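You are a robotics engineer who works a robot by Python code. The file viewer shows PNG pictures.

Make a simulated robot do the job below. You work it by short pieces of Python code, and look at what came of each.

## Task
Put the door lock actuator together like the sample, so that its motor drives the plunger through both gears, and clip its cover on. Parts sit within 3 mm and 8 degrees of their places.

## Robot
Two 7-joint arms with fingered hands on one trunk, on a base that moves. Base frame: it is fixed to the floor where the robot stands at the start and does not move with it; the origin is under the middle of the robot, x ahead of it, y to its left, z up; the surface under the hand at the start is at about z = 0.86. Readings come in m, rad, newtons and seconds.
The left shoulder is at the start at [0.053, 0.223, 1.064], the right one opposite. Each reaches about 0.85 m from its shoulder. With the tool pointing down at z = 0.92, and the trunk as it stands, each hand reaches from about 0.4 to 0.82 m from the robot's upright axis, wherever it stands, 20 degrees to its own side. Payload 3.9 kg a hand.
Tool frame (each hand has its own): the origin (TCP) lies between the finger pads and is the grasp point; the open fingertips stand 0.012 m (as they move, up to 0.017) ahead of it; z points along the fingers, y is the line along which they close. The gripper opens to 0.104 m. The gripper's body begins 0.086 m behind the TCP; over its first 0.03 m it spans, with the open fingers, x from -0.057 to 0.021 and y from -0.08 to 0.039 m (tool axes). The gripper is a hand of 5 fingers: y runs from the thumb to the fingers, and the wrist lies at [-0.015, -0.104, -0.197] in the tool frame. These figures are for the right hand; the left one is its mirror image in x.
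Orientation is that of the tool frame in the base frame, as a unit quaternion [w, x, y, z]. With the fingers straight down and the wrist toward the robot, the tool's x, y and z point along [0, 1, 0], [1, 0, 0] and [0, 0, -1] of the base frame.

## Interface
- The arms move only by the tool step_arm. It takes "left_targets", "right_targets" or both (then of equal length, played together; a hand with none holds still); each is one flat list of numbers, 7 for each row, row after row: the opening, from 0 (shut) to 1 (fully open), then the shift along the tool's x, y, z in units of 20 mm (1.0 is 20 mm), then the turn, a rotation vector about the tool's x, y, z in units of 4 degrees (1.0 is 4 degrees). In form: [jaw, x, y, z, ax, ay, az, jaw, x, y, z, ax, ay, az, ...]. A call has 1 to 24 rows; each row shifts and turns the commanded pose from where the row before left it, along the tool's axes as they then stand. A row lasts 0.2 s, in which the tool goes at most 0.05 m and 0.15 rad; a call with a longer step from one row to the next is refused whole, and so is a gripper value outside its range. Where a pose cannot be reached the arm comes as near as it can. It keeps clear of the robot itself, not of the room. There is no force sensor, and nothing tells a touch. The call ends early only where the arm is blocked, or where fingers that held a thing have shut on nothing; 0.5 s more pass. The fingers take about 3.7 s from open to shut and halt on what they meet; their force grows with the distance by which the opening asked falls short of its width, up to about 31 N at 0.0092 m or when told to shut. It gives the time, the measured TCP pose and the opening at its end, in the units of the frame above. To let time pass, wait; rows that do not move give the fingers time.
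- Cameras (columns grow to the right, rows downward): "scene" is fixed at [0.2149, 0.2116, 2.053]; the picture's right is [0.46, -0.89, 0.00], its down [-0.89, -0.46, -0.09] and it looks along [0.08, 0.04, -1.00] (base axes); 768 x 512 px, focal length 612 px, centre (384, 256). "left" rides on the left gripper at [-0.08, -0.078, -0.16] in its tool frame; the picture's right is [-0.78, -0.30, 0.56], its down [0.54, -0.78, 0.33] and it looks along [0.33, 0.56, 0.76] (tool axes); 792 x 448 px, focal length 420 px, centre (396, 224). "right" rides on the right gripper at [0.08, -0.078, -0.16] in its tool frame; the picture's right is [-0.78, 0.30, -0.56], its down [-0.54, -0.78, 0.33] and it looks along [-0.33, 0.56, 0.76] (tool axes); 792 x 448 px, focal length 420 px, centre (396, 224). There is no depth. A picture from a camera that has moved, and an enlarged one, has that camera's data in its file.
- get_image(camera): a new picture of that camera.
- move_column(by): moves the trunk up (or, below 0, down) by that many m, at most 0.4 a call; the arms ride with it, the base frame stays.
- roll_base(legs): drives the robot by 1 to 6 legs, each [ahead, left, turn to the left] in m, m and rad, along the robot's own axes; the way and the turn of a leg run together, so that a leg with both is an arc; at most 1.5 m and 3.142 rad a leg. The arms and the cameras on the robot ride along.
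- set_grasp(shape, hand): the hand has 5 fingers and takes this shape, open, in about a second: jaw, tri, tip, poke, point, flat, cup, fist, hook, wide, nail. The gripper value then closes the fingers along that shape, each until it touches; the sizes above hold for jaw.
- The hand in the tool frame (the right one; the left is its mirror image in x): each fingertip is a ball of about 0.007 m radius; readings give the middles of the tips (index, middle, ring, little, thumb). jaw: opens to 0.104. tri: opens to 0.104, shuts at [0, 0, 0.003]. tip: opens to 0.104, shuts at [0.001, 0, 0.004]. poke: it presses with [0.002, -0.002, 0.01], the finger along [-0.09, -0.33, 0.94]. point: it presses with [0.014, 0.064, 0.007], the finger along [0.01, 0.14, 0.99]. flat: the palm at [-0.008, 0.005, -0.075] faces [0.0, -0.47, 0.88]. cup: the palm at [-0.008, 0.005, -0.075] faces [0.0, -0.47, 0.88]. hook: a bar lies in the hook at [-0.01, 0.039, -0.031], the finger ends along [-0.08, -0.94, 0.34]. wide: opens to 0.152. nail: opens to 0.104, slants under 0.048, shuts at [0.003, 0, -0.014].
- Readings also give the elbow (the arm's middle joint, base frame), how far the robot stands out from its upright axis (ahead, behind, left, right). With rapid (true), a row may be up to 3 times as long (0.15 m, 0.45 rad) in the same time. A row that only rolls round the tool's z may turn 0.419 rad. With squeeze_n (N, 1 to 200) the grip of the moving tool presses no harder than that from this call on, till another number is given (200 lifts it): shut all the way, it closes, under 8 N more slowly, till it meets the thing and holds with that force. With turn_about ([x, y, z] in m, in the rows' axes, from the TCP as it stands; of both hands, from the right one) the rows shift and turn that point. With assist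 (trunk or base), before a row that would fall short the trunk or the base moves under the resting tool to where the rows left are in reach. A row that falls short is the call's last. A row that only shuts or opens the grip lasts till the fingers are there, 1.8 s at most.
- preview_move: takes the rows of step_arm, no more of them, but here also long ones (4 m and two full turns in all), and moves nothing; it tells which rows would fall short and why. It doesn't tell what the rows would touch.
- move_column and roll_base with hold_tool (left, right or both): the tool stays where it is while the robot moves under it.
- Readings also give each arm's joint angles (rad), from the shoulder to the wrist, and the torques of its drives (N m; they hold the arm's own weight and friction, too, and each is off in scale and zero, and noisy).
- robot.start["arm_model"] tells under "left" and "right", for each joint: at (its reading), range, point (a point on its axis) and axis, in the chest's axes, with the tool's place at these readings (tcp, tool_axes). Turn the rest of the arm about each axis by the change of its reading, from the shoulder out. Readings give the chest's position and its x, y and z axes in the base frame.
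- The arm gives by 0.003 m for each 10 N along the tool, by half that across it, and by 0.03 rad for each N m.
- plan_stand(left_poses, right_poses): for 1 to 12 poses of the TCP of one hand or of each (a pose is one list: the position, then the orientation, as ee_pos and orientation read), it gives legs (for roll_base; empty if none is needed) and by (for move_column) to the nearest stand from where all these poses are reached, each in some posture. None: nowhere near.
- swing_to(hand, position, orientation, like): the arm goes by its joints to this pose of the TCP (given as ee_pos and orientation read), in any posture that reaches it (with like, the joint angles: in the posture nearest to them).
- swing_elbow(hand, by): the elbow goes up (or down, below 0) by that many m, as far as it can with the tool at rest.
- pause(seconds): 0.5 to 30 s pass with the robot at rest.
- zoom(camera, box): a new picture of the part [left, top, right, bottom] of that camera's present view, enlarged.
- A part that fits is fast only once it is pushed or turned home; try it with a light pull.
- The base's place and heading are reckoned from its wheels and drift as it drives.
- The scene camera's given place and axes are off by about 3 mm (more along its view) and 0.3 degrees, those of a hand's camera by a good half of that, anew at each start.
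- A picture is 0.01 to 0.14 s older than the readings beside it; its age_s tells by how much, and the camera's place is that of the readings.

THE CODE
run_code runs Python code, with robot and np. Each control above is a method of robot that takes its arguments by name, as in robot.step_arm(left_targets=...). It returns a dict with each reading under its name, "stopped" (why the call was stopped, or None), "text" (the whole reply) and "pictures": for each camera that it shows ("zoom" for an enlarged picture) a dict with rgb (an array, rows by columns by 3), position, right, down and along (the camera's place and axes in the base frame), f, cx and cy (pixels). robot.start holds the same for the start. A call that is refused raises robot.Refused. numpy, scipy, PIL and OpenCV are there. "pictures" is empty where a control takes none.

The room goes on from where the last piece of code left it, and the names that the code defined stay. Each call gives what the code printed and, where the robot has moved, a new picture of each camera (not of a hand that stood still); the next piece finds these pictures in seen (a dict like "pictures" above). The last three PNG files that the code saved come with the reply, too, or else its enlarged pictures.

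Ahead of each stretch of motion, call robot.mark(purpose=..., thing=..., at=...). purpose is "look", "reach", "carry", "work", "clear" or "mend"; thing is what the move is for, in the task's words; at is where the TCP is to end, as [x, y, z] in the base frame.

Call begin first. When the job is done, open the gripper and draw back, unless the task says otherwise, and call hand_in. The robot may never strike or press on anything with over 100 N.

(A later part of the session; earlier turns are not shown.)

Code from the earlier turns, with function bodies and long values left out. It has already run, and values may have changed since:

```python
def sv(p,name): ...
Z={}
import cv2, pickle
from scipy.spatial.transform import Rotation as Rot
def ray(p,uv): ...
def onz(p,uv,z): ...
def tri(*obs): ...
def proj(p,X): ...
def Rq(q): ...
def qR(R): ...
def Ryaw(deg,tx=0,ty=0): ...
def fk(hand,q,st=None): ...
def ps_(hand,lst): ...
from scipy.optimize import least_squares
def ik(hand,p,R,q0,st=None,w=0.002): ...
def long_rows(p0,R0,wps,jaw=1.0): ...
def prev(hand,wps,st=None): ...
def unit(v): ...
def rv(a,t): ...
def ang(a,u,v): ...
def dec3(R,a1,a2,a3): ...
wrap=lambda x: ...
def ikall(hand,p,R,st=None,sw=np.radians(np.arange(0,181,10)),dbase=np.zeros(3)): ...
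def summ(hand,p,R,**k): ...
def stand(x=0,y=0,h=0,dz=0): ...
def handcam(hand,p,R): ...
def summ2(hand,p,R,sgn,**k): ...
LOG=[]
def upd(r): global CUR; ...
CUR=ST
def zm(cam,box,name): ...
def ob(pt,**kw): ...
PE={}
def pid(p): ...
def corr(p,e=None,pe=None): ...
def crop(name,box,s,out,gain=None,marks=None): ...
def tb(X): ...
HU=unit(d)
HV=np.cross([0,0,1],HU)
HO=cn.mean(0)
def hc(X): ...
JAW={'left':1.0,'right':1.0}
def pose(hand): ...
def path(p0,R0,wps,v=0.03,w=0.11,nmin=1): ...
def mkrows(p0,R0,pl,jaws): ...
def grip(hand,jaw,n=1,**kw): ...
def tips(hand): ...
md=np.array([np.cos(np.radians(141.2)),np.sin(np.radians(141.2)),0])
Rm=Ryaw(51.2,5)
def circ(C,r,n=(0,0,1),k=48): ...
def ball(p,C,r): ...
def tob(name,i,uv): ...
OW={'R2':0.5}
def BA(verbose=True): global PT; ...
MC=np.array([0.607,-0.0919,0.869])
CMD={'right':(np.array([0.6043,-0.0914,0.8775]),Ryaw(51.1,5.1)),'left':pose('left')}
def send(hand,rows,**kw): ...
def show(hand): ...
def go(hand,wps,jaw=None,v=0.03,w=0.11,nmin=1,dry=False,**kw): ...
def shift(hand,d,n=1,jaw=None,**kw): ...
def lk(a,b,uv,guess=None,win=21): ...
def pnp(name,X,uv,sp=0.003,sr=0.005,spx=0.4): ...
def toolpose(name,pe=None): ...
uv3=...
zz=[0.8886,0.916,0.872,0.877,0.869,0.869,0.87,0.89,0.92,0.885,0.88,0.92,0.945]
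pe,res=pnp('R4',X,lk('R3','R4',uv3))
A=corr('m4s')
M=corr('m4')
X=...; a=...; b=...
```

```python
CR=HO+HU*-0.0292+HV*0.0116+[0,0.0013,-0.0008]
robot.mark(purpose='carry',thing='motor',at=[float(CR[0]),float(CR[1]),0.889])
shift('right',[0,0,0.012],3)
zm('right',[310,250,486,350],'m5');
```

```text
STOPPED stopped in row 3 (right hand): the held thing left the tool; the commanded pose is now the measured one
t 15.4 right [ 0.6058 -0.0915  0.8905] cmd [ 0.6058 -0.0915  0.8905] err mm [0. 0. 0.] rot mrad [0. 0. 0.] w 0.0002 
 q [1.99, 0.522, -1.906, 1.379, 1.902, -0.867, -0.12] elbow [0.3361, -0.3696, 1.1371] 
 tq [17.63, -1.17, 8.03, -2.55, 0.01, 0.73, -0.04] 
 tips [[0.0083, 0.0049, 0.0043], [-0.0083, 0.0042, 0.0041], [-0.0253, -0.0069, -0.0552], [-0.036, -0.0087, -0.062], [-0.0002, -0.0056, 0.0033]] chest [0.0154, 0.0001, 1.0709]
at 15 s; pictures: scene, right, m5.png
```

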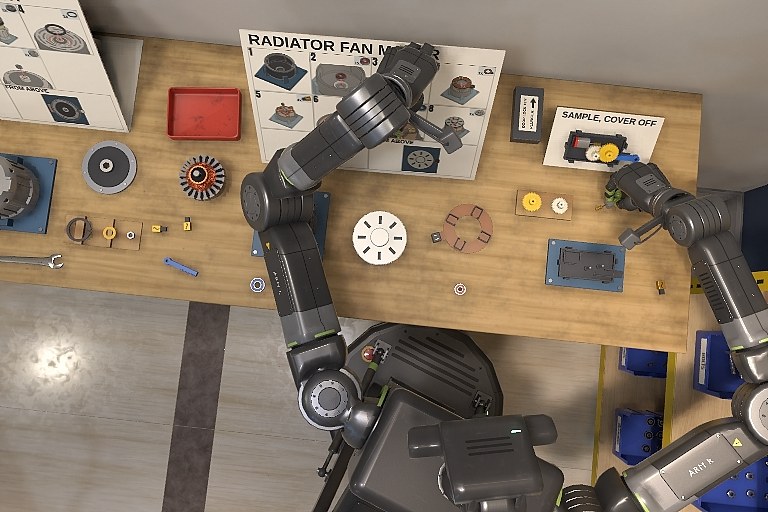

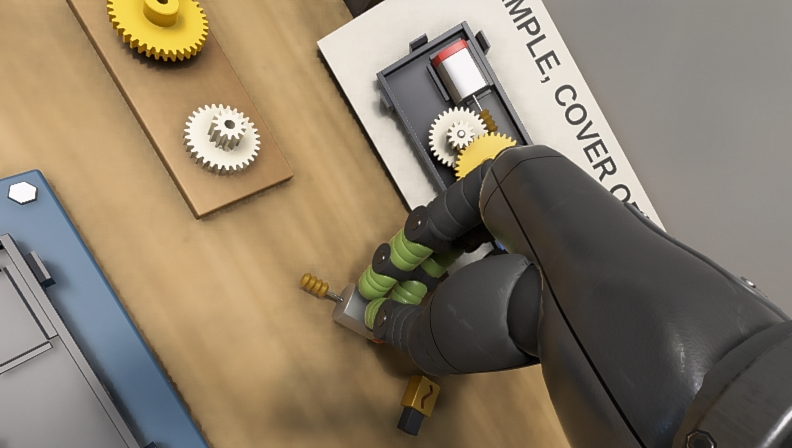

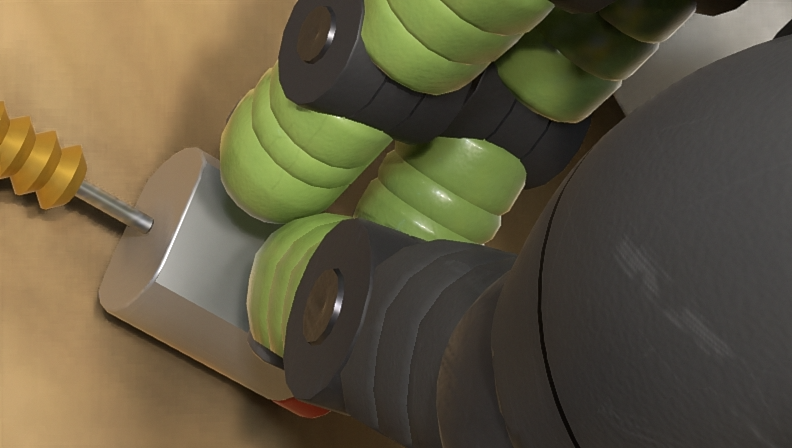

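```python
Z['R5']=dict(seen['right'],cam='right',st=CUR)
X3=np.array([onz(corr('R3'),u,z) for u,z in zip(uv3,zz)])[:11]
pe,res=pnp('R5',X3,lk('R3','R5',uv3[:11],proj(corr('R5'),X3)));print(np.abs(res).max());PE[pid(Z['R5'])]=pe
print(toolpose('R5')[0])
M=corr('m5');a=onz(M,(147,223),0.869);b=onz(M,(80,189),0.869);print(a,PT['m_sh'],np.degrees(np.arctan2(*(b-a)[1::-1])),onz(M,(156,283),0.8758),PT['m_fn'])
MC=MC+(a-PT['m_sh'])*[1,1,0]
gp=MC+0.0018*md+[0,0,0.0022]-Rm@[0,-0.0008,0.0036];print(gp)
robot.mark(purpose='mend',thing='motor',at=gp.tolist())
go('right',[(gp+[0,0,0.014],Rm)],jaw=0.29)
go('right',[(gp,Rm)],nmin=3);print(tips('right'))
zm('right',[310,250,486,350],'m6');
```

```text
0.37964712371342557
[ 0.6068 -0.0932  0.8898]
[ 0.5944 -0.085   0.869 ] [ 0.5961 -0.0836  0.869 ] 144.2320640893331 [ 0.5907 -0.0915  0.8758] [ 0.5924 -0.0896  0.8758]
[ 0.6046 -0.0913  0.8747]
t 18.1 right [ 0.6048 -0.0914  0.8899] cmd [ 0.6046 -0.0913  0.8887] err mm [ 0.2 -0.1  1.2] rot mrad [-2. -0. -2.] w 0.0306 
 q [1.988, 0.524, -1.908, 1.382, 1.901, -0.866, -0.119] elbow [0.3388, -0.3731, 1.1367] 
 tq [17.72, -1.1, 7.87, -2.77, -0.01, 0.65, -0.06] 
 tips [[0.0084, 0.022, 0.0037], [-0.009, 0.0221, 0.0037], [-0.0253, -0.0069, -0.0552], [-0.036, -0.0087, -0.062], [-0.0011, -0.0222, 0.0032]] chest [0.0154, 0.0001, 1.0709]
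t 19.0 right [ 0.6047 -0.0913  0.875 ] cmd [ 0.6046 -0.0913  0.8747] err mm [0.1 0.  0.3] rot mrad [-2. -0. -2.] w 0.0307 
 q [1.965, 0.525, -1.913, 1.391, 1.88, -0.841, -0.112] elbow [0.3394, -0.3727, 1.1278] 
 tq [17.97, -0.76, 7.29, -2.66, -0.07, 0.76, -0.13] 
 tips [[0.0084, 0.022, 0.0037], [-0.009, 0.0221, 0.0037], [-0.0253, -0.0069, -0.0552], [-0.036, -0.0087, -0.062], [-0.0011, -0.0222, 0.0032]] chest [0.0154, 0.0001, 1.0709]
[[ 0.6117 -0.0692  0.8694]
 [ 0.6253 -0.0801  0.8694]
 [ 0.6231 -0.1087  0.9306]
 [ 0.6306 -0.1163  0.9376]
 [ 0.5915 -0.1094  0.8738]]
at 19 s; pictures: scene, right, m6.png
```

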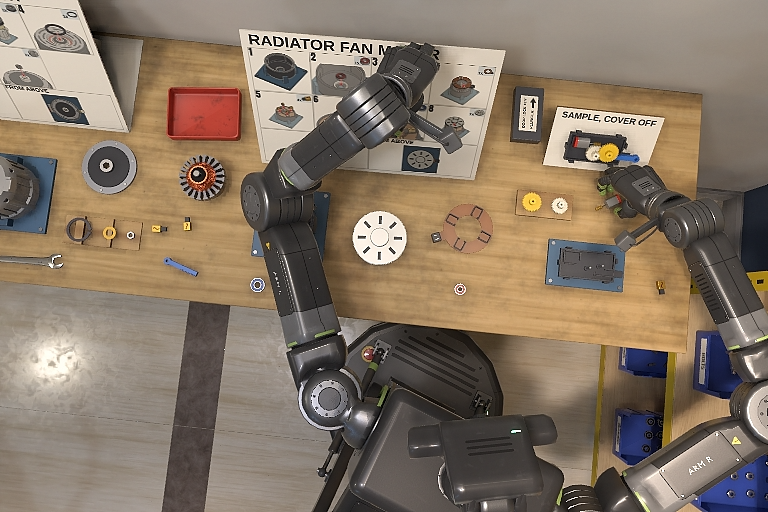

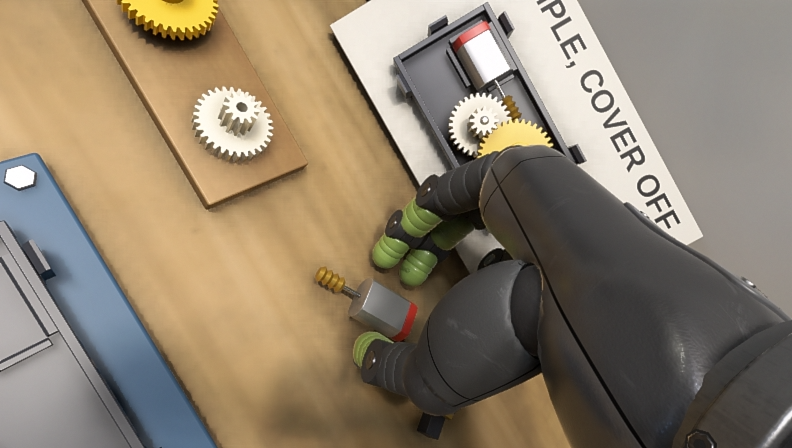

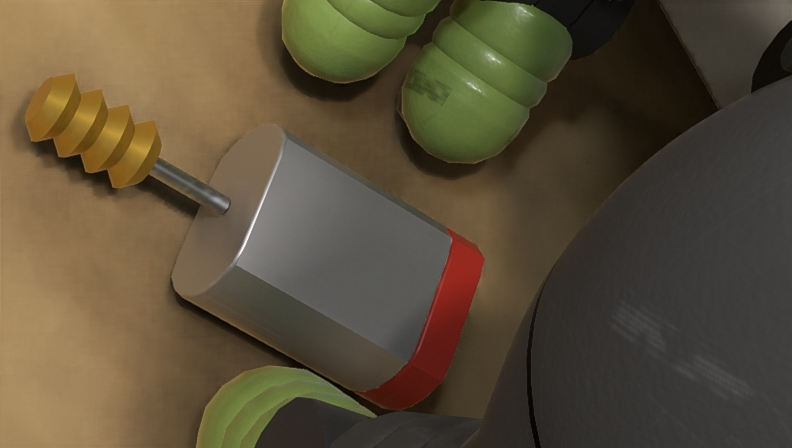

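```python
Z['R6']=dict(seen['right'],cam='right',st=CUR)
pe,res=pnp('R6',X3,lk('R3','R6',uv3[:11],proj(corr('R6'),X3)));PE[pid(Z['R6'])]=pe
tp=toolpose('R6');print(tp[0]);M=corr('m6');a=onz(M,(224,205),0.869);mc=a-0.0136*md;print(mc,tp[1].T@(mc-tp[0]))
send('right',[[0.24,0,-0.04,0.03,0,0,0],[0,0,0,0,0,0,0]],squeeze_n=10);show('right')
zm('right',[310,250,486,350],'m7')
if CUR['right_width']>0.014:
    robot.mark(purpose='carry',thing='motor',at=[float(CR[0]),float(CR[1]),0.889])
    shift('right',[0,0,0.015],3)
    zm('right',[310,250,486,350],'m8');
```

```text
[ 0.6046 -0.092   0.8748]
[ 0.6051 -0.0937  0.869 ] [-0.0014 -0.0005  0.0059]
t 21.1 right [ 0.604  -0.0909  0.8737] cmd [ 0.6041 -0.092   0.8742] err mm [-0.1  1.1 -0.5] rot mrad [-2. -0. -2.] w 0.015 
 q [1.963, 0.527, -1.915, 1.395, 1.876, -0.84, -0.108] elbow [0.3357, -0.3722, 1.126] 
 tq [17.8, -0.5, 7.98, -2.57, 0.03, 0.66, -0.09] 
 tips [[0.0097, 0.0133, 0.0049], [-0.0086, 0.0133, 0.004], [-0.0252, -0.0067, -0.0601], [-0.0367, -0.0076, -0.0647], [0.0003, -0.0154, 0.003]] chest [0.0153, 0.0001, 1.071]
t 22.2 right [ 0.6037 -0.0912  0.8897] cmd [ 0.6041 -0.092   0.8892] err mm [-0.4  0.8  0.5] rot mrad [-2. -0. -2.] w 0.0146 
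 q [1.983, 0.527, -1.895, 1.388, 1.888, -0.871, -0.112] elbow [0.3371, -0.3731, 1.1345] 
 tq [17.43, -0.59, 7.72, -2.79, 0.05, 0.75, -0.13] 
 tips [[0.0097, 0.0133, 0.0049], [-0.008, 0.0124, 0.0046], [-0.0251, -0.0049, -0.0646], [-0.0367, -0.0058, -0.0703], [0.0003, -0.0154, 0.003]] chest [0.0154, 0.0001, 1.0709]
at 22 s; pictures: scene, right, m7.png, m8.png
```

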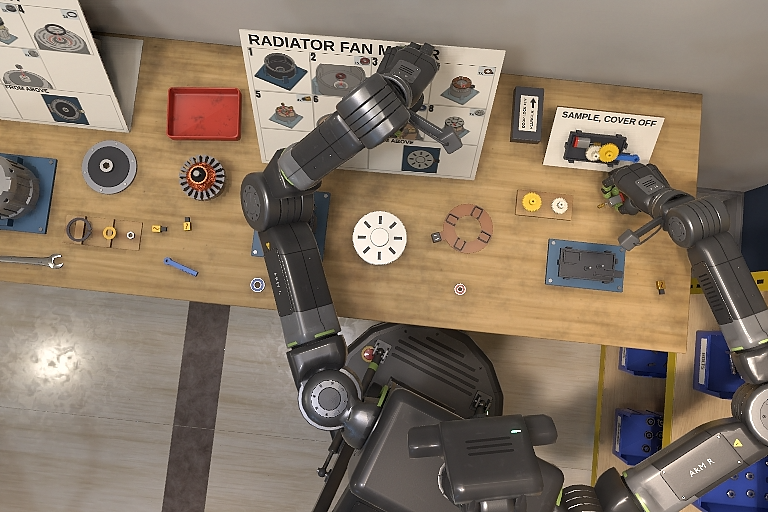

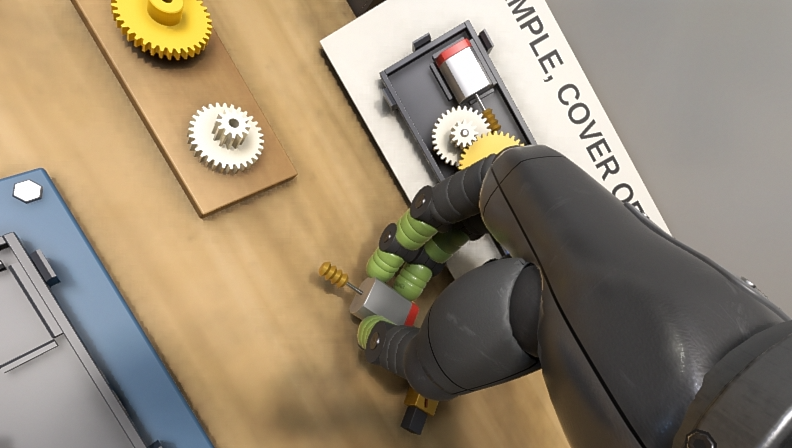

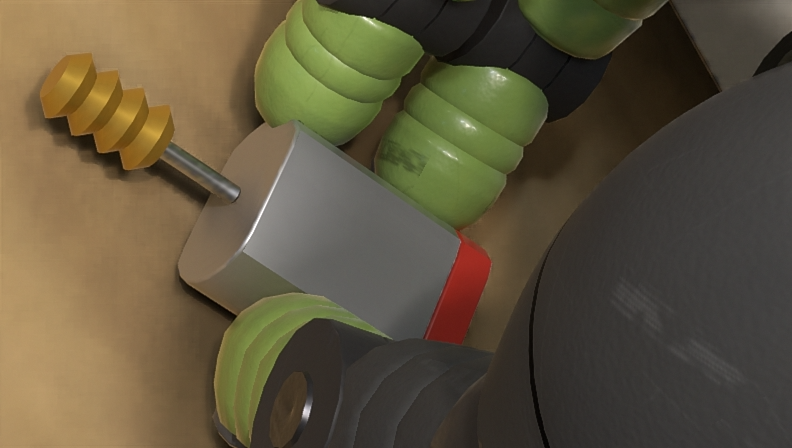

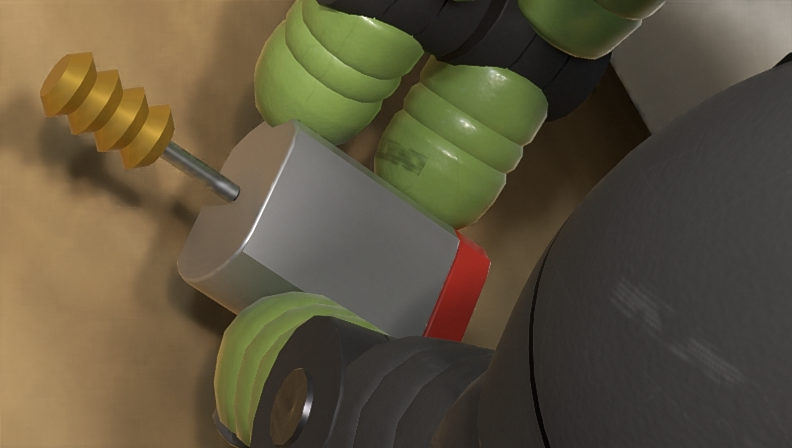

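```python
def intool(name,X):
    p,R=toolpose(name);return (np.array(X)-p)@R
M=corr('m7');a=onz(M,(234,194),0.869);b=onz(M,(165,151),0.869)
c1=onz(M,(301,124),0.8762);c2=onz(M,(460,238),0.8762)
print(np.degrees(np.arctan2(*(b-a)[1::-1])),np.degrees(np.arctan2(*(c1-c2)[1::-1])))
d=unit(unit(b-a)+unit(c1-c2));mct=intool('m7',a-0.0133*d);dt=toolpose('m7')[1].T@d;print(mct,dt)
dy=np.degrees(np.arctan2(dt[1],dt[0]));print(dy)
Rh=Ryaw(201.0+dy,5);print(Rh@dt,HU)
seat=np.array([CR[0],CR[1],0.879]);tp=seat-Rh@mct;print(tp)
p0=CMD['right'][0]
wps=[(p0+[-0.003,0,0.03],Ryaw(56,5)),((0.55,-0.085,0.935),Ryaw(110,5)),(tp+[0.005,0,0.045],Ryaw(190,5)),(tp+[0,0,0.022],Rh)]
pl=go('right',wps,dry=True)
go('right',wps,w=0.125);
```

```text
140.16406401489692 137.40718913661476
[-0.0016  0.0002  0.0047] [ 0.9992  0.0395 -0.0052]
2.263101279778422
[ 0.3581 -0.9337  0.0017] [ 0.359  -0.9334 -0.    ]
[ 0.47   -0.0708  0.8837]
26 rows; every row is in reach
right fingertips at the last pose, as now bent (base frame): [[0.462, -0.084, 0.901], [0.456, -0.068, 0.901], [0.46, -0.047, 0.971], [0.456, -0.036, 0.976], [0.485, -0.064, 0.904]]
t 27.4 right [ 0.4717 -0.0706  0.9063] cmd [ 0.47   -0.0708  0.9057] err mm [1.7 0.2 0.6] rot mrad [-1.  3.  4.] w 0.0146 
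 q [1.953, 0.211, -1.794, 1.274, 2.173, -1.927, -2.484] elbow [0.3721, -0.2724, 1.1377] 
 tq [17.82, 0.08, 6.71, -2.07, 0.35, -0.5, -0.16] 
 tips [[0.0097, 0.0133, 0.0049], [-0.008, 0.0124, 0.0046], [-0.026, -0.0037, -0.0662], [-0.0369, -0.0062, -0.0717], [0.0003, -0.0154, 0.003]] chest [0.015, 0.0017, 1.0704]
at 27 s; pictures: scene, right
```

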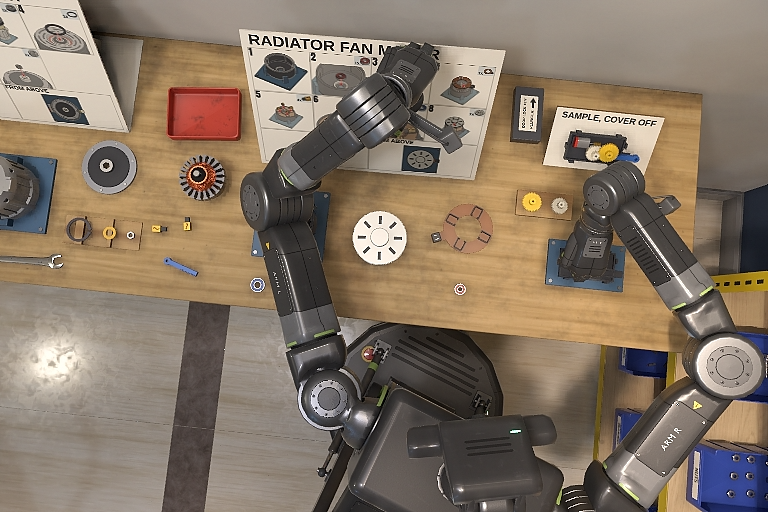

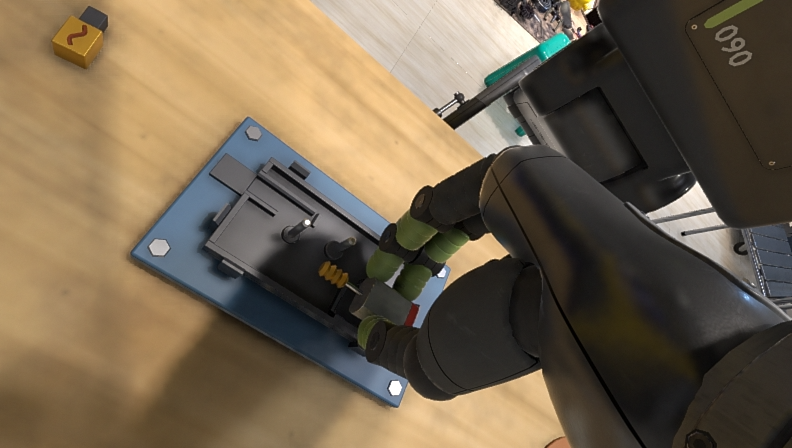

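```python
Z['R9']=dict(seen['right'],cam='right',st=CUR);OW['R9']=0.5
zm('right',[190,140,366,240],'h9a');crop('h9a',(0,0,792,448),1.5,'h9a',97)
zm('right',[195,205,371,305],'h9b');crop('h9b',(0,0,792,448),1.5,'h9b',90)
zm('right',[275,255,451,355],'h9c');crop('h9c',(0,0,792,448),1.5,'h9c',85)
```

```text
at 27 s; pictures: h9a.png, h9b.png, h9c.png
```

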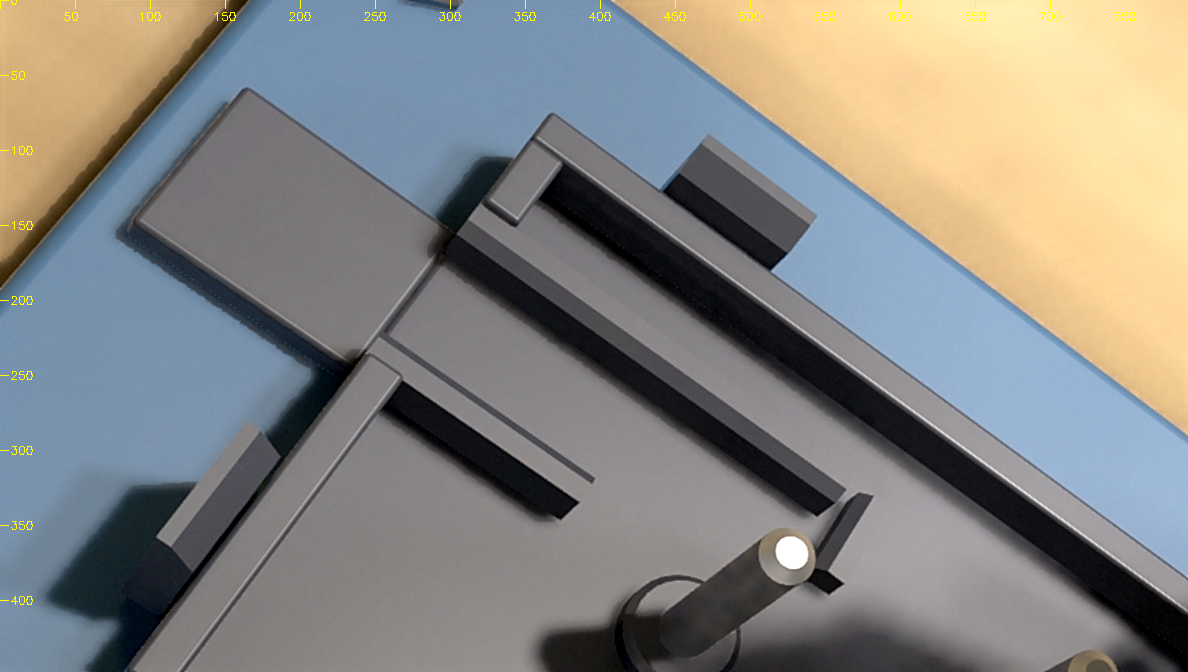

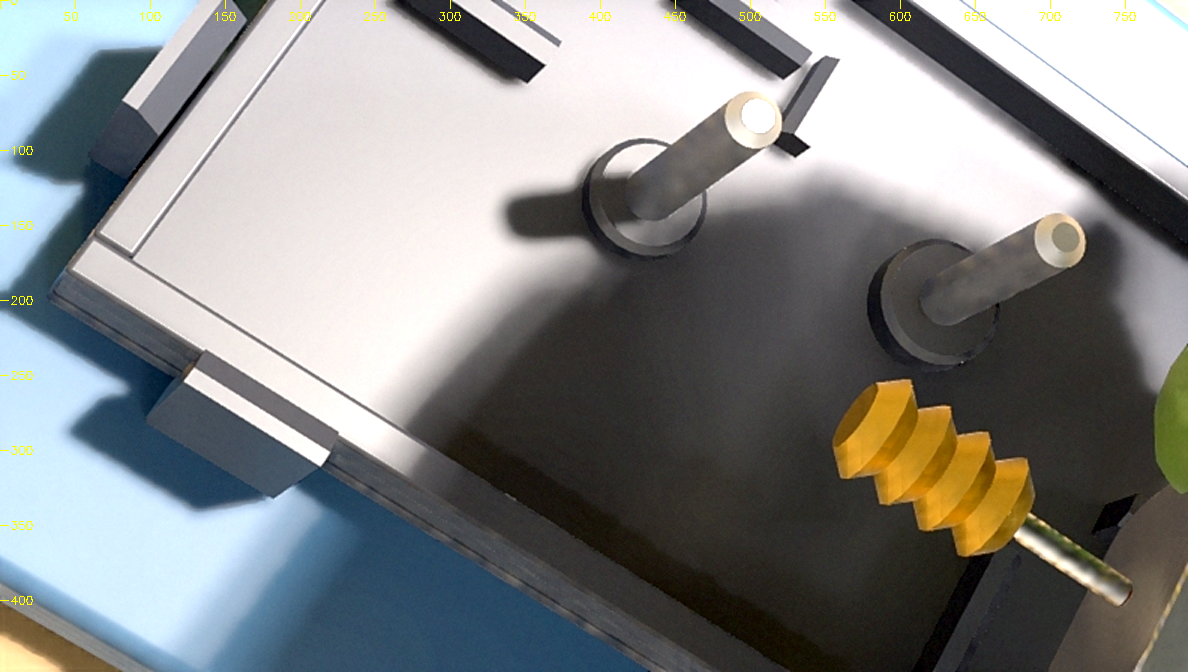

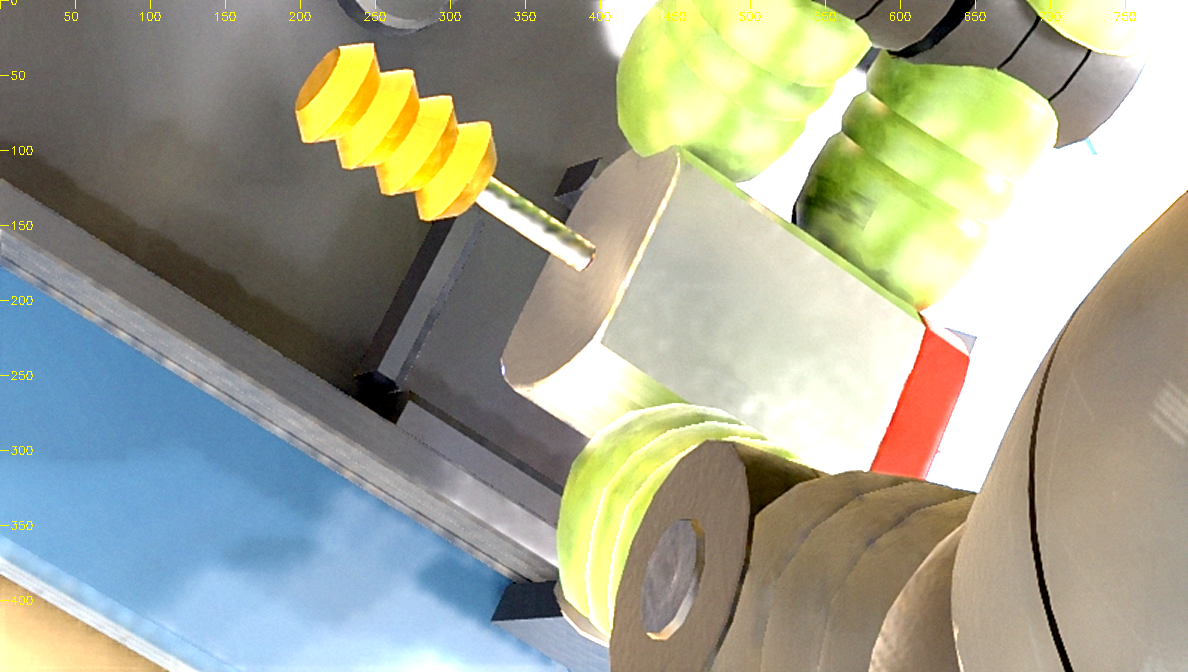

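```python
ob('h_NR',hs=(621,411),h9a=(368,75.3));ob('h_tgN',hs=(693,377),h9a=(164.7,58.7));ob('h_tgF',hs=(697.5,318),h9a=(90,147.3));ob('pinY',hs=(528,272),h9a=(528,368))
ob('pinW',h9b=(710,158.7));ob('h_FR',hs=(638,167),h9b=(45.3,180))
for n,a,b in zip('ABCD',[(122,249.3),(127.3,242.7),(220,303.3),(214.7,310)],[(694,407),(683,413),(637,329),(648,323)]): ob('h_c2'+n,h9b=a,h1b=b)
ob('h_faB',h9c=(274,268));ob('h_frA',h9c=(259.3,252));ob('h_frB',h9c=(251.3,247.3))
OW['R1']=0.5
ob('boltNR',R9=(253,133),hs=(668,460));ob('boltFR',R9=(159,247),hs=(690,137));ob('boltFL',R9=(395,387.5),hs=(106,75.5),R1=(54.5,226),R3=(20.5,177.3))
BA(['m_sh','m_fn','spot','h_FL','h_FR','h_NR','pinW','pinY','white','yellow','boltNR','boltFR','boltFL'])
HU=unit((PT['h_FR']-PT['h_FL'])*[1,1,0]);HV=np.cross([0,0,1],HU);HO=(PT['h_FL']+PT['h_NR'])/2;print(HO,np.degrees(np.arctan2(HU[1],HU[0])))
for n in PT:
    if n[:2]=='h_' or n[:3] in('pin','bol'): print(n,hc(PT[n]))
def vert(p,top,bot,ztop=None,zbot=None):
    if ztop is not None: X=onz(p,top,ztop);uv=bot
    else: X=onz(p,bot,zbot);uv=top
    s=least_squares(lambda h:proj(p,X+[0,0,h[0]])-uv,[0.]);return round(1000*s.x[0],2),s.fun.round(1)
A=corr('h9a');B=corr('h9b')
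print('wall in',vert(A,np.array((563,165))/1.5,np.array((539,198))/1.5,HO[2]),'wall out',vert(B,(45.3,180),(33,199),HO[2]))
print('pinY',vert(B,(506,77),(436,130),PT['pinY'][2]),'pinW',vert(B,(710,158.7),(630,199),PT['pinW'][2]))
p,R=toolpose('h9c');print('tool',p,'motor',hc(p+R@mct),np.degrees(np.arctan2((R@dt)@HV,(R@dt)@HU)),(R@dt)[2]);print(hc(p+np.array(CUR['right_fingertips'])@R.T))
```

```text
rms 0.5854608127552882 big [] tips [-0.3 -2.4 -0.4 -1.7  0.6 -1. ]
{'scene': array([ 0.0002, -0.0001, -0.0006, -0.0008,  0.0025,  0.005 ]), 'left': array([ 0.0007, -0.0014,  0.0005, -0.0007,  0.0014, -0.0028]), 'right': array([-0.0003, -0.0013, -0.0037, -0.0004, -0.0012, -0.0043])}
{('left', 0.0): array([ 0.1, -0.1,  0. , -0.3,  0.6, -1.2]), ('right', 0.0): array([ 0.2,  0.3, -0.4, -1.7, -0.2, -1.3]), ('right', 7.7): array([-0.3,  0.2,  0.5, -1.7, -0.2,  0.2]), ('right', 11.0): array([-0.1, -0.2, -0.5,  0.7, -0.9,  0. ]), ('right', 12.3): array([0.4, 0. , 0. , 0.1, 1.2, 0.5]), ('right', 14.1): array([-0. ,  0.9,  0.5, -0.4,  2.7,  0.7]), ('right', 15.4): array([-0. ,  2. ,  0.8,  1.4,  4.5,  1.3]), ('right', 19.0): array([-0.2,  0.6, -0. , -0.8,  1.1,  1. ]), ('right', 27.4): array([-0.1,  0.5,  0. , -1.1, -0.3, -1. ])}
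m_sh [ 0.5947 -0.0848  0.8704]
m_fn [ 0.591  -0.0907  0.8772]
spot [ 0.6469 -0.1206  0.8621]
h_FL [ 0.4749 -0.0428  0.8793]
h_FR [ 0.5127 -0.1413  0.8787]
h_NR [ 0.4609 -0.1613  0.879 ]
pinW [ 0.4618 -0.1043  0.8981]
pinY [ 0.4755 -0.1239  0.8979]
white [ 0.548  -0.0049  0.8899]
yellow [0.5281 0.0472 0.8943]
boltNR [ 0.4574 -0.1782  0.8708]
boltFR [ 0.5263 -0.1516  0.8707]
boltFL [ 0.4782 -0.0264  0.8723]
[ 0.4679 -0.1021  0.8792] -68.99545400660327
boltFL [-67.   36.8  -6.8]
boltFR [67.1 36.7 -8.5]
boltNR [ 67.3 -37.1  -8.3]
h_FL [-52.8  27.7   0.1]
h_FR [52.7 27.7 -0.4]
h_NR [ 52.8 -27.7  -0.1]
h_c2A [43.1 31.   4.6]
h_c2B [43.1 29.9  3.9]
h_c2C [32.8 30.2  4.6]
h_c2D [32.9 31.3  5.2]
h_clA [-43.   31.2   5.7]
h_clB [-33.   31.2   5.6]
h_clC [-33.   30.1   5.5]
h_clD [-43.1  30.2   5.5]
h_faA [-43.   22.7  -0. ]
h_faB [-16.2  22.8  -0.2]
h_frA [-14.4  21.8  -1.7]
h_frB [-13.1  21.8  -1.4]
h_frC [-13.2   7.5  -0.9]
h_frD [-14.6   7.3  -0.7]
h_rrA [-46.4  20.9  -0.4]
h_rrB [-44.4  20.9   0.3]
h_tgF [70.7 -4.3 -6.5]
h_tgN [ 70.7 -17.8  -6.4]
pinW [-0.1 -6.5 18.9]
pinY [23.1 -0.8 18.7]
wall in (np.float64(-6.6), array([-0.9, -0.7])) wall out (np.float64(-8.42), array([-1.2, -0.9]))
pinY (np.float64(-22.0), array([-1. , -1.3])) pinW (np.float64(-20.78), array([0.1, 0.3]))
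tool [ 0.4722 -0.0701  0.9061] motor [-29.9  15.6  22.2] 0.2381138796764135 0.0012706245426117812
[[-18.1   3.1  20.9]
 [-35.8   3.2  21.3]
 [-54.2  12.4  93.2]
 [-65.1  13.9  98.9]
 [-28.7  31.1  25.2]]
at 27 s; pictures: none, as the robot has not moved
```

```python
M=corr('m7');za=PT['m_sh'][2];a=onz(M,(234,194),za)
b=onz(M,(165,151),za);c1=onz(M,(301,124),za+.0068);c2=onz(M,(460,238),za+.0068)
d=unit(unit(b-a)+unit(c1-c2));mct=intool('m7',a-0.0133*d);dt=toolpose('m7')[1].T@d;print(mct,dt)
p,R=toolpose('h9c');m=hc(p+R@mct);print(m)
def hw(u,v,w): return HO+(u*HU+v*HV+np.array([0,0,w]))/1000
def hd(u,v,w): return (u*HU+v*HV+np.array([0,0,w]))/1000
H=corr('hs');print(hc(onz(H,(206,245),HO[2])),hc(onz(H,(304,254),HO[2])))
shift('right',hd(-29.4-m[0],11.4-m[1],9.5-m[2]),3)
Z['R10']=dict(robot.get_image(camera='right')['pictures']['right'],cam='right',st=CUR)
HN=['h_NR','h_tgN','h_tgF','pinY','pinW','h_FR','boltNR','boltFR','h_c2A','h_c2D']
def reg(new,ref,names=None,X=None):
    if X is None: X=np.array([PT[n] for n in names or HN])
    PE.pop(pid(Z[new]),None)
    pe,res=pnp(new,X,lk(ref,new,proj(corr(ref),X),proj(corr(new),X),15),0.002,0.002);PE[pid(Z[new])]=pe;print('res',np.abs(res).max(1).round(1))
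    return toolpose(new)
p,R=reg('R10','R9');print('tool',p,'motor',hc(p+R@mct));print(hc(p+np.array(CUR['right_fingertips'])@R.T))
zm('right',[275,255,451,355],'h10');crop('h10',(0,0,792,448),1.5,'h10',92)
```

```text
[-0.0013 -0.0015  0.0034] [ 0.9993  0.0377 -0.005 ]
[-29.6  17.2  23.7]
[-43.1  -0.1   0. ] [-21.    0.2   0. ]
t 28.4 right [ 0.4642 -0.0723  0.892 ] cmd [ 0.4646 -0.0731  0.8915] err mm [-0.4  0.8  0.5] rot mrad [-1.  3.  3.] w 0.0146 
 q [1.929, 0.227, -1.798, 1.312, 2.157, -1.899, -2.464] elbow [0.37, -0.2779, 1.1296] 
 tq [17.02, 0.89, 7.2, -1.83, 0.34, -0.4, -0.03] 
 tips [[0.0097, 0.0133, 0.0049], [-0.008, 0.0124, 0.0046], [-0.026, -0.0037, -0.0662], [-0.0369, -0.0062, -0.0717], [0.0003, -0.0154, 0.003]] chest [0.0149, 0.0016, 1.0704]
res [ 0.2  0.3  0.3  0.4 18.6  0.3  0.2  0.4  0.1  0.2]
tool [ 0.4634 -0.0715  0.8912] motor [-31.5   8.4   8.8]
[[-19.9  -5.7   6.1]
 [-37.6  -5.5   6.4]
 [-56.    3.8  78.4]
 [-67.    5.4  84. ]
 [-30.5  22.4  10.4]]
at 28 s; pictures: scene, right, h10.png
```

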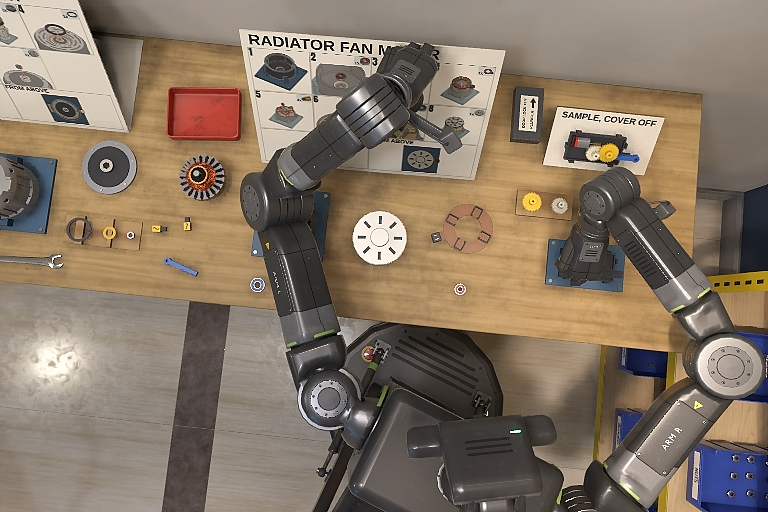

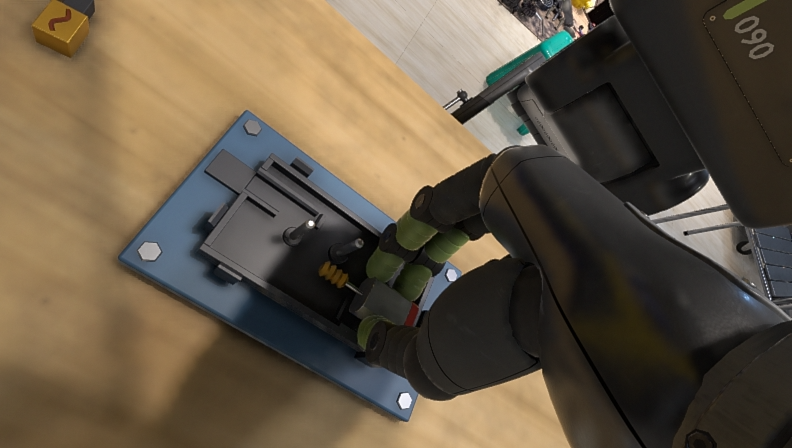

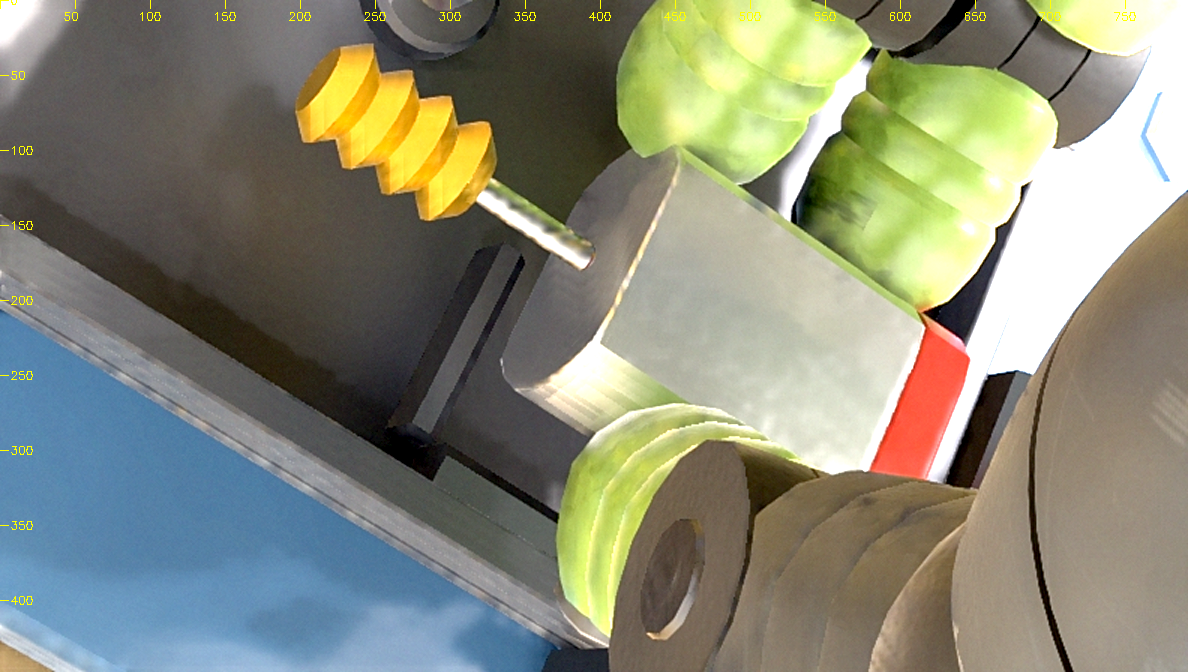

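```python
HN.remove('pinW')
def snap(hand,name):
    Z[name]=dict(robot.get_image(camera=hand)['pictures'][hand],cam=hand,st=CUR);OW[name]=0.5
print(CUR['robot x, y, heading'],CUR['chest axes'])
upd(robot.pause(seconds=1.0));show('right');print(CUR['robot x, y, heading'],CUR['chest axes'])
snap('right','R11');p,R=reg('R11','R9');print('tool',p,'motor',hc(p+R@mct))
for s in LOG:
    print(s['t'],(1000*(fk('right',s['right_joint angles'],s)[0]-s['right_ee_pos'])).round(1),s['robot x, y, heading'],s['chest axes'][0],s['left_ee_pos'])
```

```text
[-0.001, 0.001, 0.0] [[0.9888, -0.0002, -0.1494], [0.0, 1.0, -0.0013], [0.1494, 0.0013, 0.9888]]
t 29.4 right [ 0.4644 -0.0724  0.8922] cmd [ 0.4646 -0.0731  0.8915] err mm [-0.2  0.7  0.7] rot mrad [-1.  3.  3.] w 0.0146 
 q [1.929, 0.227, -1.798, 1.312, 2.157, -1.899, -2.464] elbow [0.3693, -0.2753, 1.1312] 
 tq [16.98, 0.21, 6.78, -2.16, 0.28, -0.48, -0.17] 
 tips [[0.0097, 0.0133, 0.0049], [-0.0093, 0.014, 0.0037], [-0.026, -0.0037, -0.0662], [-0.0369, -0.0062, -0.0717], [0.0017, -0.0147, 0.0034]] chest [0.0149, 0.0016, 1.0704]
[-0.001, 0.001, 0.0] [[0.9888, -0.0002, -0.1494], [0.0, 1.0, -0.0013], [0.1494, 0.0013, 0.9888]]
res [0.2 0.3 0.2 0.3 0.3 0.2 0.5 0.3 0.2]
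tool [ 0.4635 -0.0718  0.891 ] motor [-31.2   8.4   8.6]
6.8 [-2.4 -1.7  1.3] [-0.001, 0.001, 0.0] [0.9888, -0.0001, -0.1491] [0.5298, 0.3171, 1.1196]
7.7 [-2.5 -1.7  0.3] [-0.001, 0.001, 0.0] [0.9888, -0.0001, -0.1492] [0.5299, 0.3171, 1.1195]
11.0 [-3.4 -2.2  2.2] [-0.001, 0.001, 0.0] [0.9885, -0.0001, -0.1512] [0.53, 0.3172, 1.1195]
12.3 [-1.1 -1.4  3.2] [-0.001, 0.001, 0.0] [0.9885, -0.0001, -0.1512] [0.5299, 0.3171, 1.1195]
14.1 [-3.  -1.5  3.6] [-0.001, 0.001, 0.0] [0.9886, -0.0002, -0.1508] [0.5298, 0.3171, 1.1196]
15.4 [-1.8 -0.8  3.5] [-0.001, 0.001, 0.0] [0.9886, -0.0001, -0.1507] [0.5299, 0.3172, 1.1195]
18.1 [-1.7 -1.6  2.2] [-0.001, 0.001, 0.0] [0.9886, -0.0001, -0.1506] [0.5299, 0.3171, 1.1195]
19.0 [-2.6 -0.5  3.3] [-0.001, 0.001, 0.0] [0.9886, -0.0001, -0.1507] [0.5299, 0.3171, 1.1195]
21.1 [-3.  -1.7  2.6] [-0.001, 0.001, 0.0] [0.9886, -0.0001, -0.1506] [0.5298, 0.3171, 1.1195]
22.2 [-1.5 -0.6  3.4] [-0.001, 0.001, 0.0] [0.9886, -0.0001, -0.1506] [0.5299, 0.3171, 1.1195]
27.4 [-3.3 -1.6  0.9] [-0.001, 0.001, 0.0] [0.9887, -0.0002, -0.1496] [0.5301, 0.3174, 1.1192]
28.4 [-1.3 -2.1  0.3] [-0.001, 0.001, 0.0] [0.9888, -0.0002, -0.1494] [0.5299, 0.3174, 1.1194]
29.4 [-1.5 -2.   0.1] [-0.001, 0.001, 0.0] [0.9888, -0.0002, -0.1494] [0.5299, 0.3174, 1.1194]
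at 29 s; pictures: scene
```

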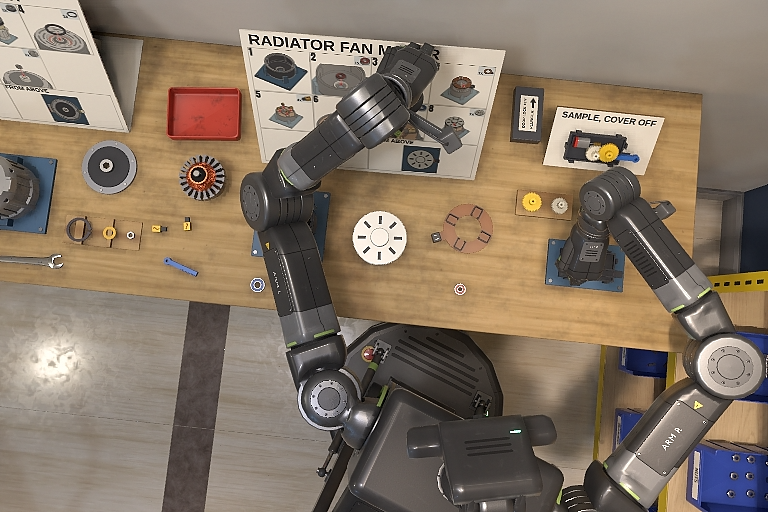

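```python
m=hc(p+R@mct)
shift('right',hd(-29.4-m[0],11.0-m[1],-0.3),1)
snap('right','R12');p,R=reg('R12','R9');print('tool',p,'motor',hc(p+R@mct));print(hc(p+np.array(CUR['right_fingertips'])@R.T))
zm('right',[275,255,451,355],'h10');crop('h10',(0,0,792,448),1.5,'h10',92)
```

```text
t 30.0 right [ 0.4695 -0.0737  0.8918] cmd [ 0.4677 -0.0739  0.8912] err mm [1.8 0.2 0.6] rot mrad [0. 2. 2.] w 0.0146 
 q [1.927, 0.222, -1.796, 1.297, 2.154, -1.904, -2.473] elbow [0.3712, -0.2761, 1.1286] 
 tq [17.37, 0.78, 6.82, -2.14, 0.12, -0.58, -0.21] 
 tips [[0.0097, 0.0133, 0.0049], [-0.0093, 0.014, 0.0037], [-0.026, -0.0037, -0.0662], [-0.0369, -0.0062, -0.0717], [0.0017, -0.0147, 0.0034]] chest [0.015, 0.0016, 1.0704]
res [0.2 0.2 0.2 0.2 0.3 0.2 0.5 0.1 0.1]
tool [ 0.4684 -0.0737  0.8906] motor [-27.6  12.3   8.2]
[[-16.   -1.8   5.4]
 [-35.   -3.4   6.6]
 [-52.1   7.6  77.7]
 [-63.    9.2  83.5]
 [-25.2  25.6   9.3]]
at 30 s; pictures: scene, right, h10.png
```

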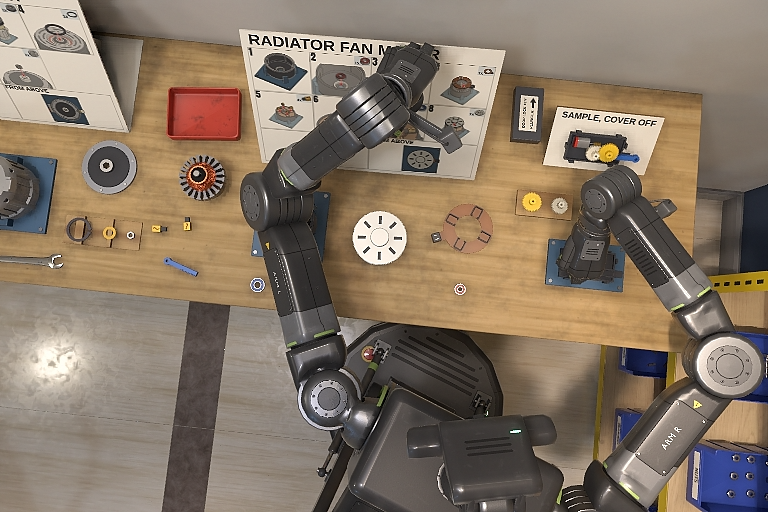

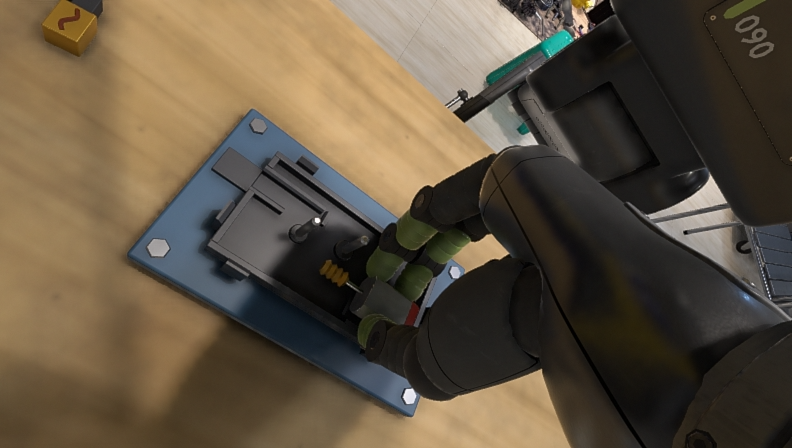

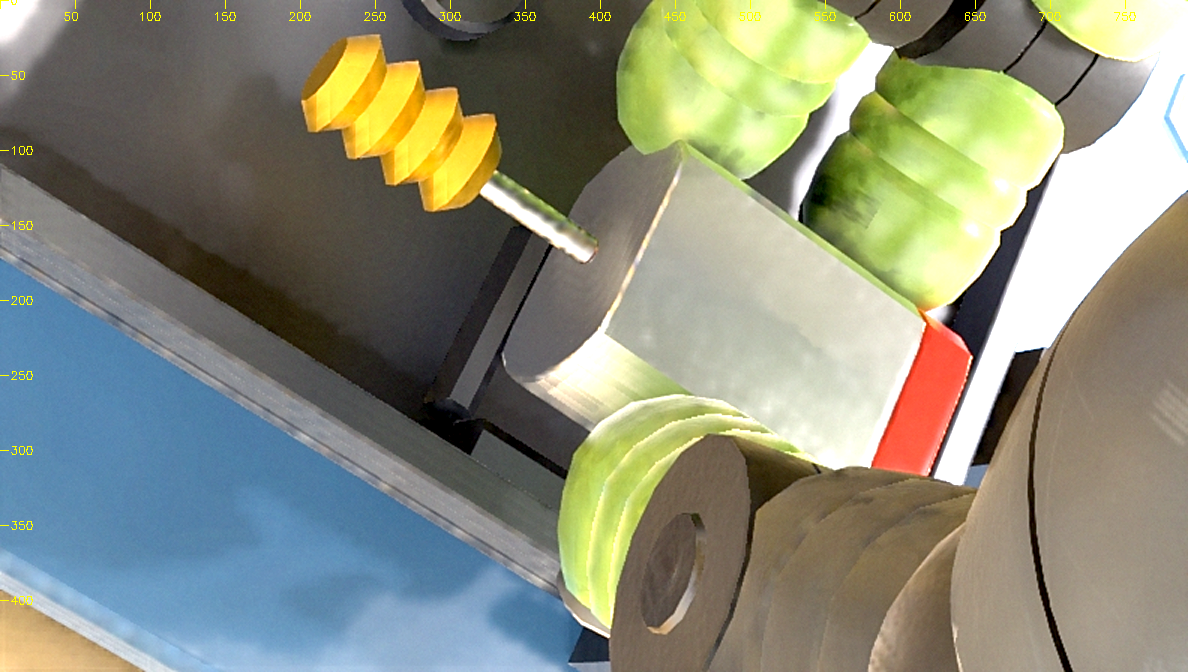

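```python
shift('right',hd(-1.2,-0.3,0),2)
snap('right','R13');p,R=reg('R13','R9');print('tool',p,'motor',hc(p+R@mct))
zm('right',[275,255,451,355],'h10');crop('h10',(0,0,792,448),1.5,'h10',92)
```

```text
t 30.9 right [ 0.4678 -0.0722  0.8909] cmd [ 0.467  -0.0728  0.8912] err mm [ 0.8  0.6 -0.3] rot mrad [1. 4. 3.] w 0.0141 
 q [1.927, 0.22, -1.796, 1.3, 2.154, -1.902, -2.47] elbow [0.3685, -0.2727, 1.1268] 
 tq [17.36, 0.62, 6.71, -1.93, 0.38, -0.39, -0.13] 
 tips [[0.0097, 0.0133, 0.0049], [-0.0093, 0.014, 0.0037], [-0.026, -0.0037, -0.0662], [-0.0369, -0.0062, -0.0717], [0.0, -0.0143, 0.0034]] chest [0.0149, 0.0017, 1.0704]
res [0.1 0.2 0.1 0.2 0.2 0.2 0.5 0.2 0.2]
tool [ 0.4674 -0.0714  0.8908] motor [-30.1  12.2   8.4]
at 31 s; pictures: scene, h10.png
```

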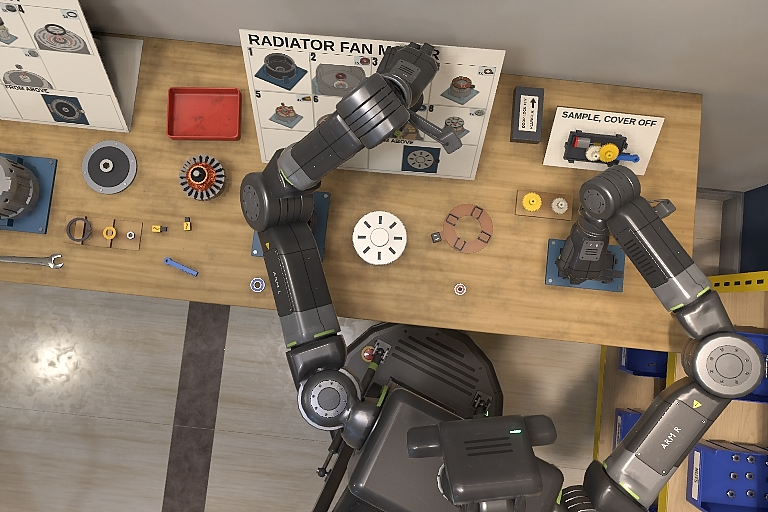

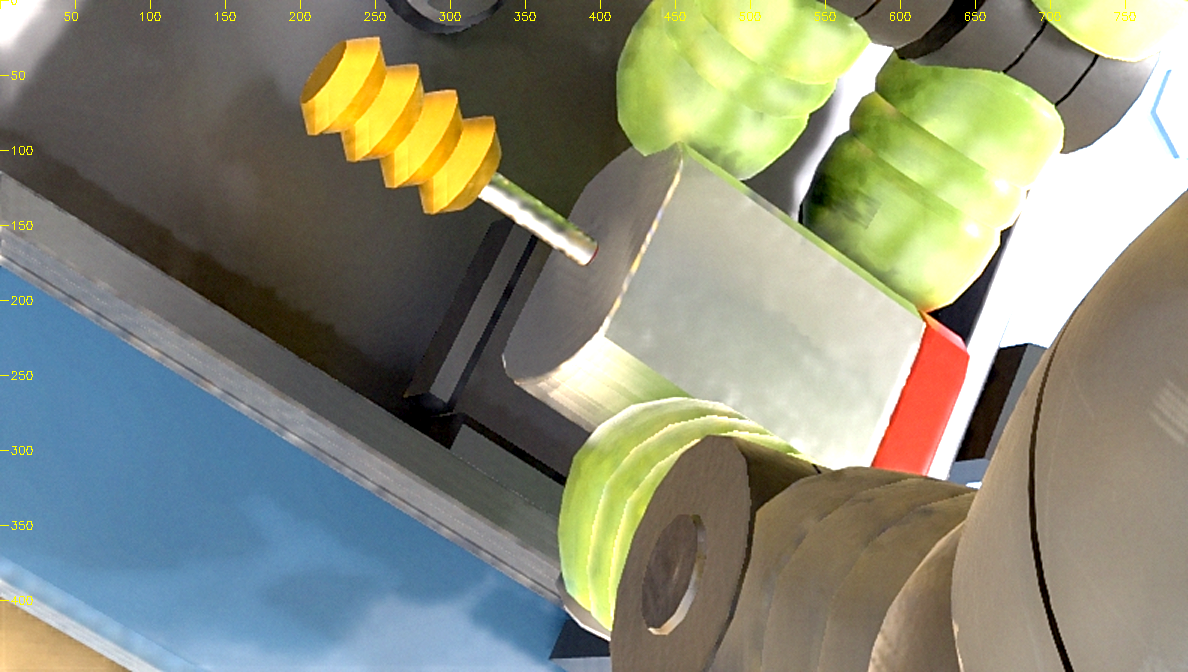

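```python
send('right',[[0.2,0,0,0,0,0,0]]);show('right')
snap('right','R14');p,R=reg('R14','R9')
zm('right',[275,255,451,355],'h14');M=corr('h14')
crop('h14',(0,0,792,448),1.5,'h14',95,marks=[proj(M,hw(-16.1,11.4,0.8)),proj(M,hw(6,11.4,0.8))])
```

```text
t 32.2 right [ 0.4678 -0.0723  0.8911] cmd [ 0.467  -0.0728  0.8912] err mm [ 0.8  0.5 -0.1] rot mrad [1. 4. 3.] w 0.0201 
 q [1.927, 0.22, -1.796, 1.3, 2.154, -1.902, -2.47] elbow [0.3714, -0.2759, 1.1307] 
 tq [17.49, -0.14, 6.47, -2.21, 0.24, -0.48, -0.13] 
 tips [[0.0087, 0.0171, 0.004], [-0.0098, 0.0183, 0.0039], [-0.0246, -0.0082, -0.0581], [-0.0369, -0.0078, -0.0648], [0.0002, -0.0176, 0.0027]] chest [0.0149, 0.0016, 1.0704]
res [0.1 0.2 0.2 0.2 0.3 0.2 0.5 0.2 0.2]
at 32 s; pictures: scene, right, h14.png
```

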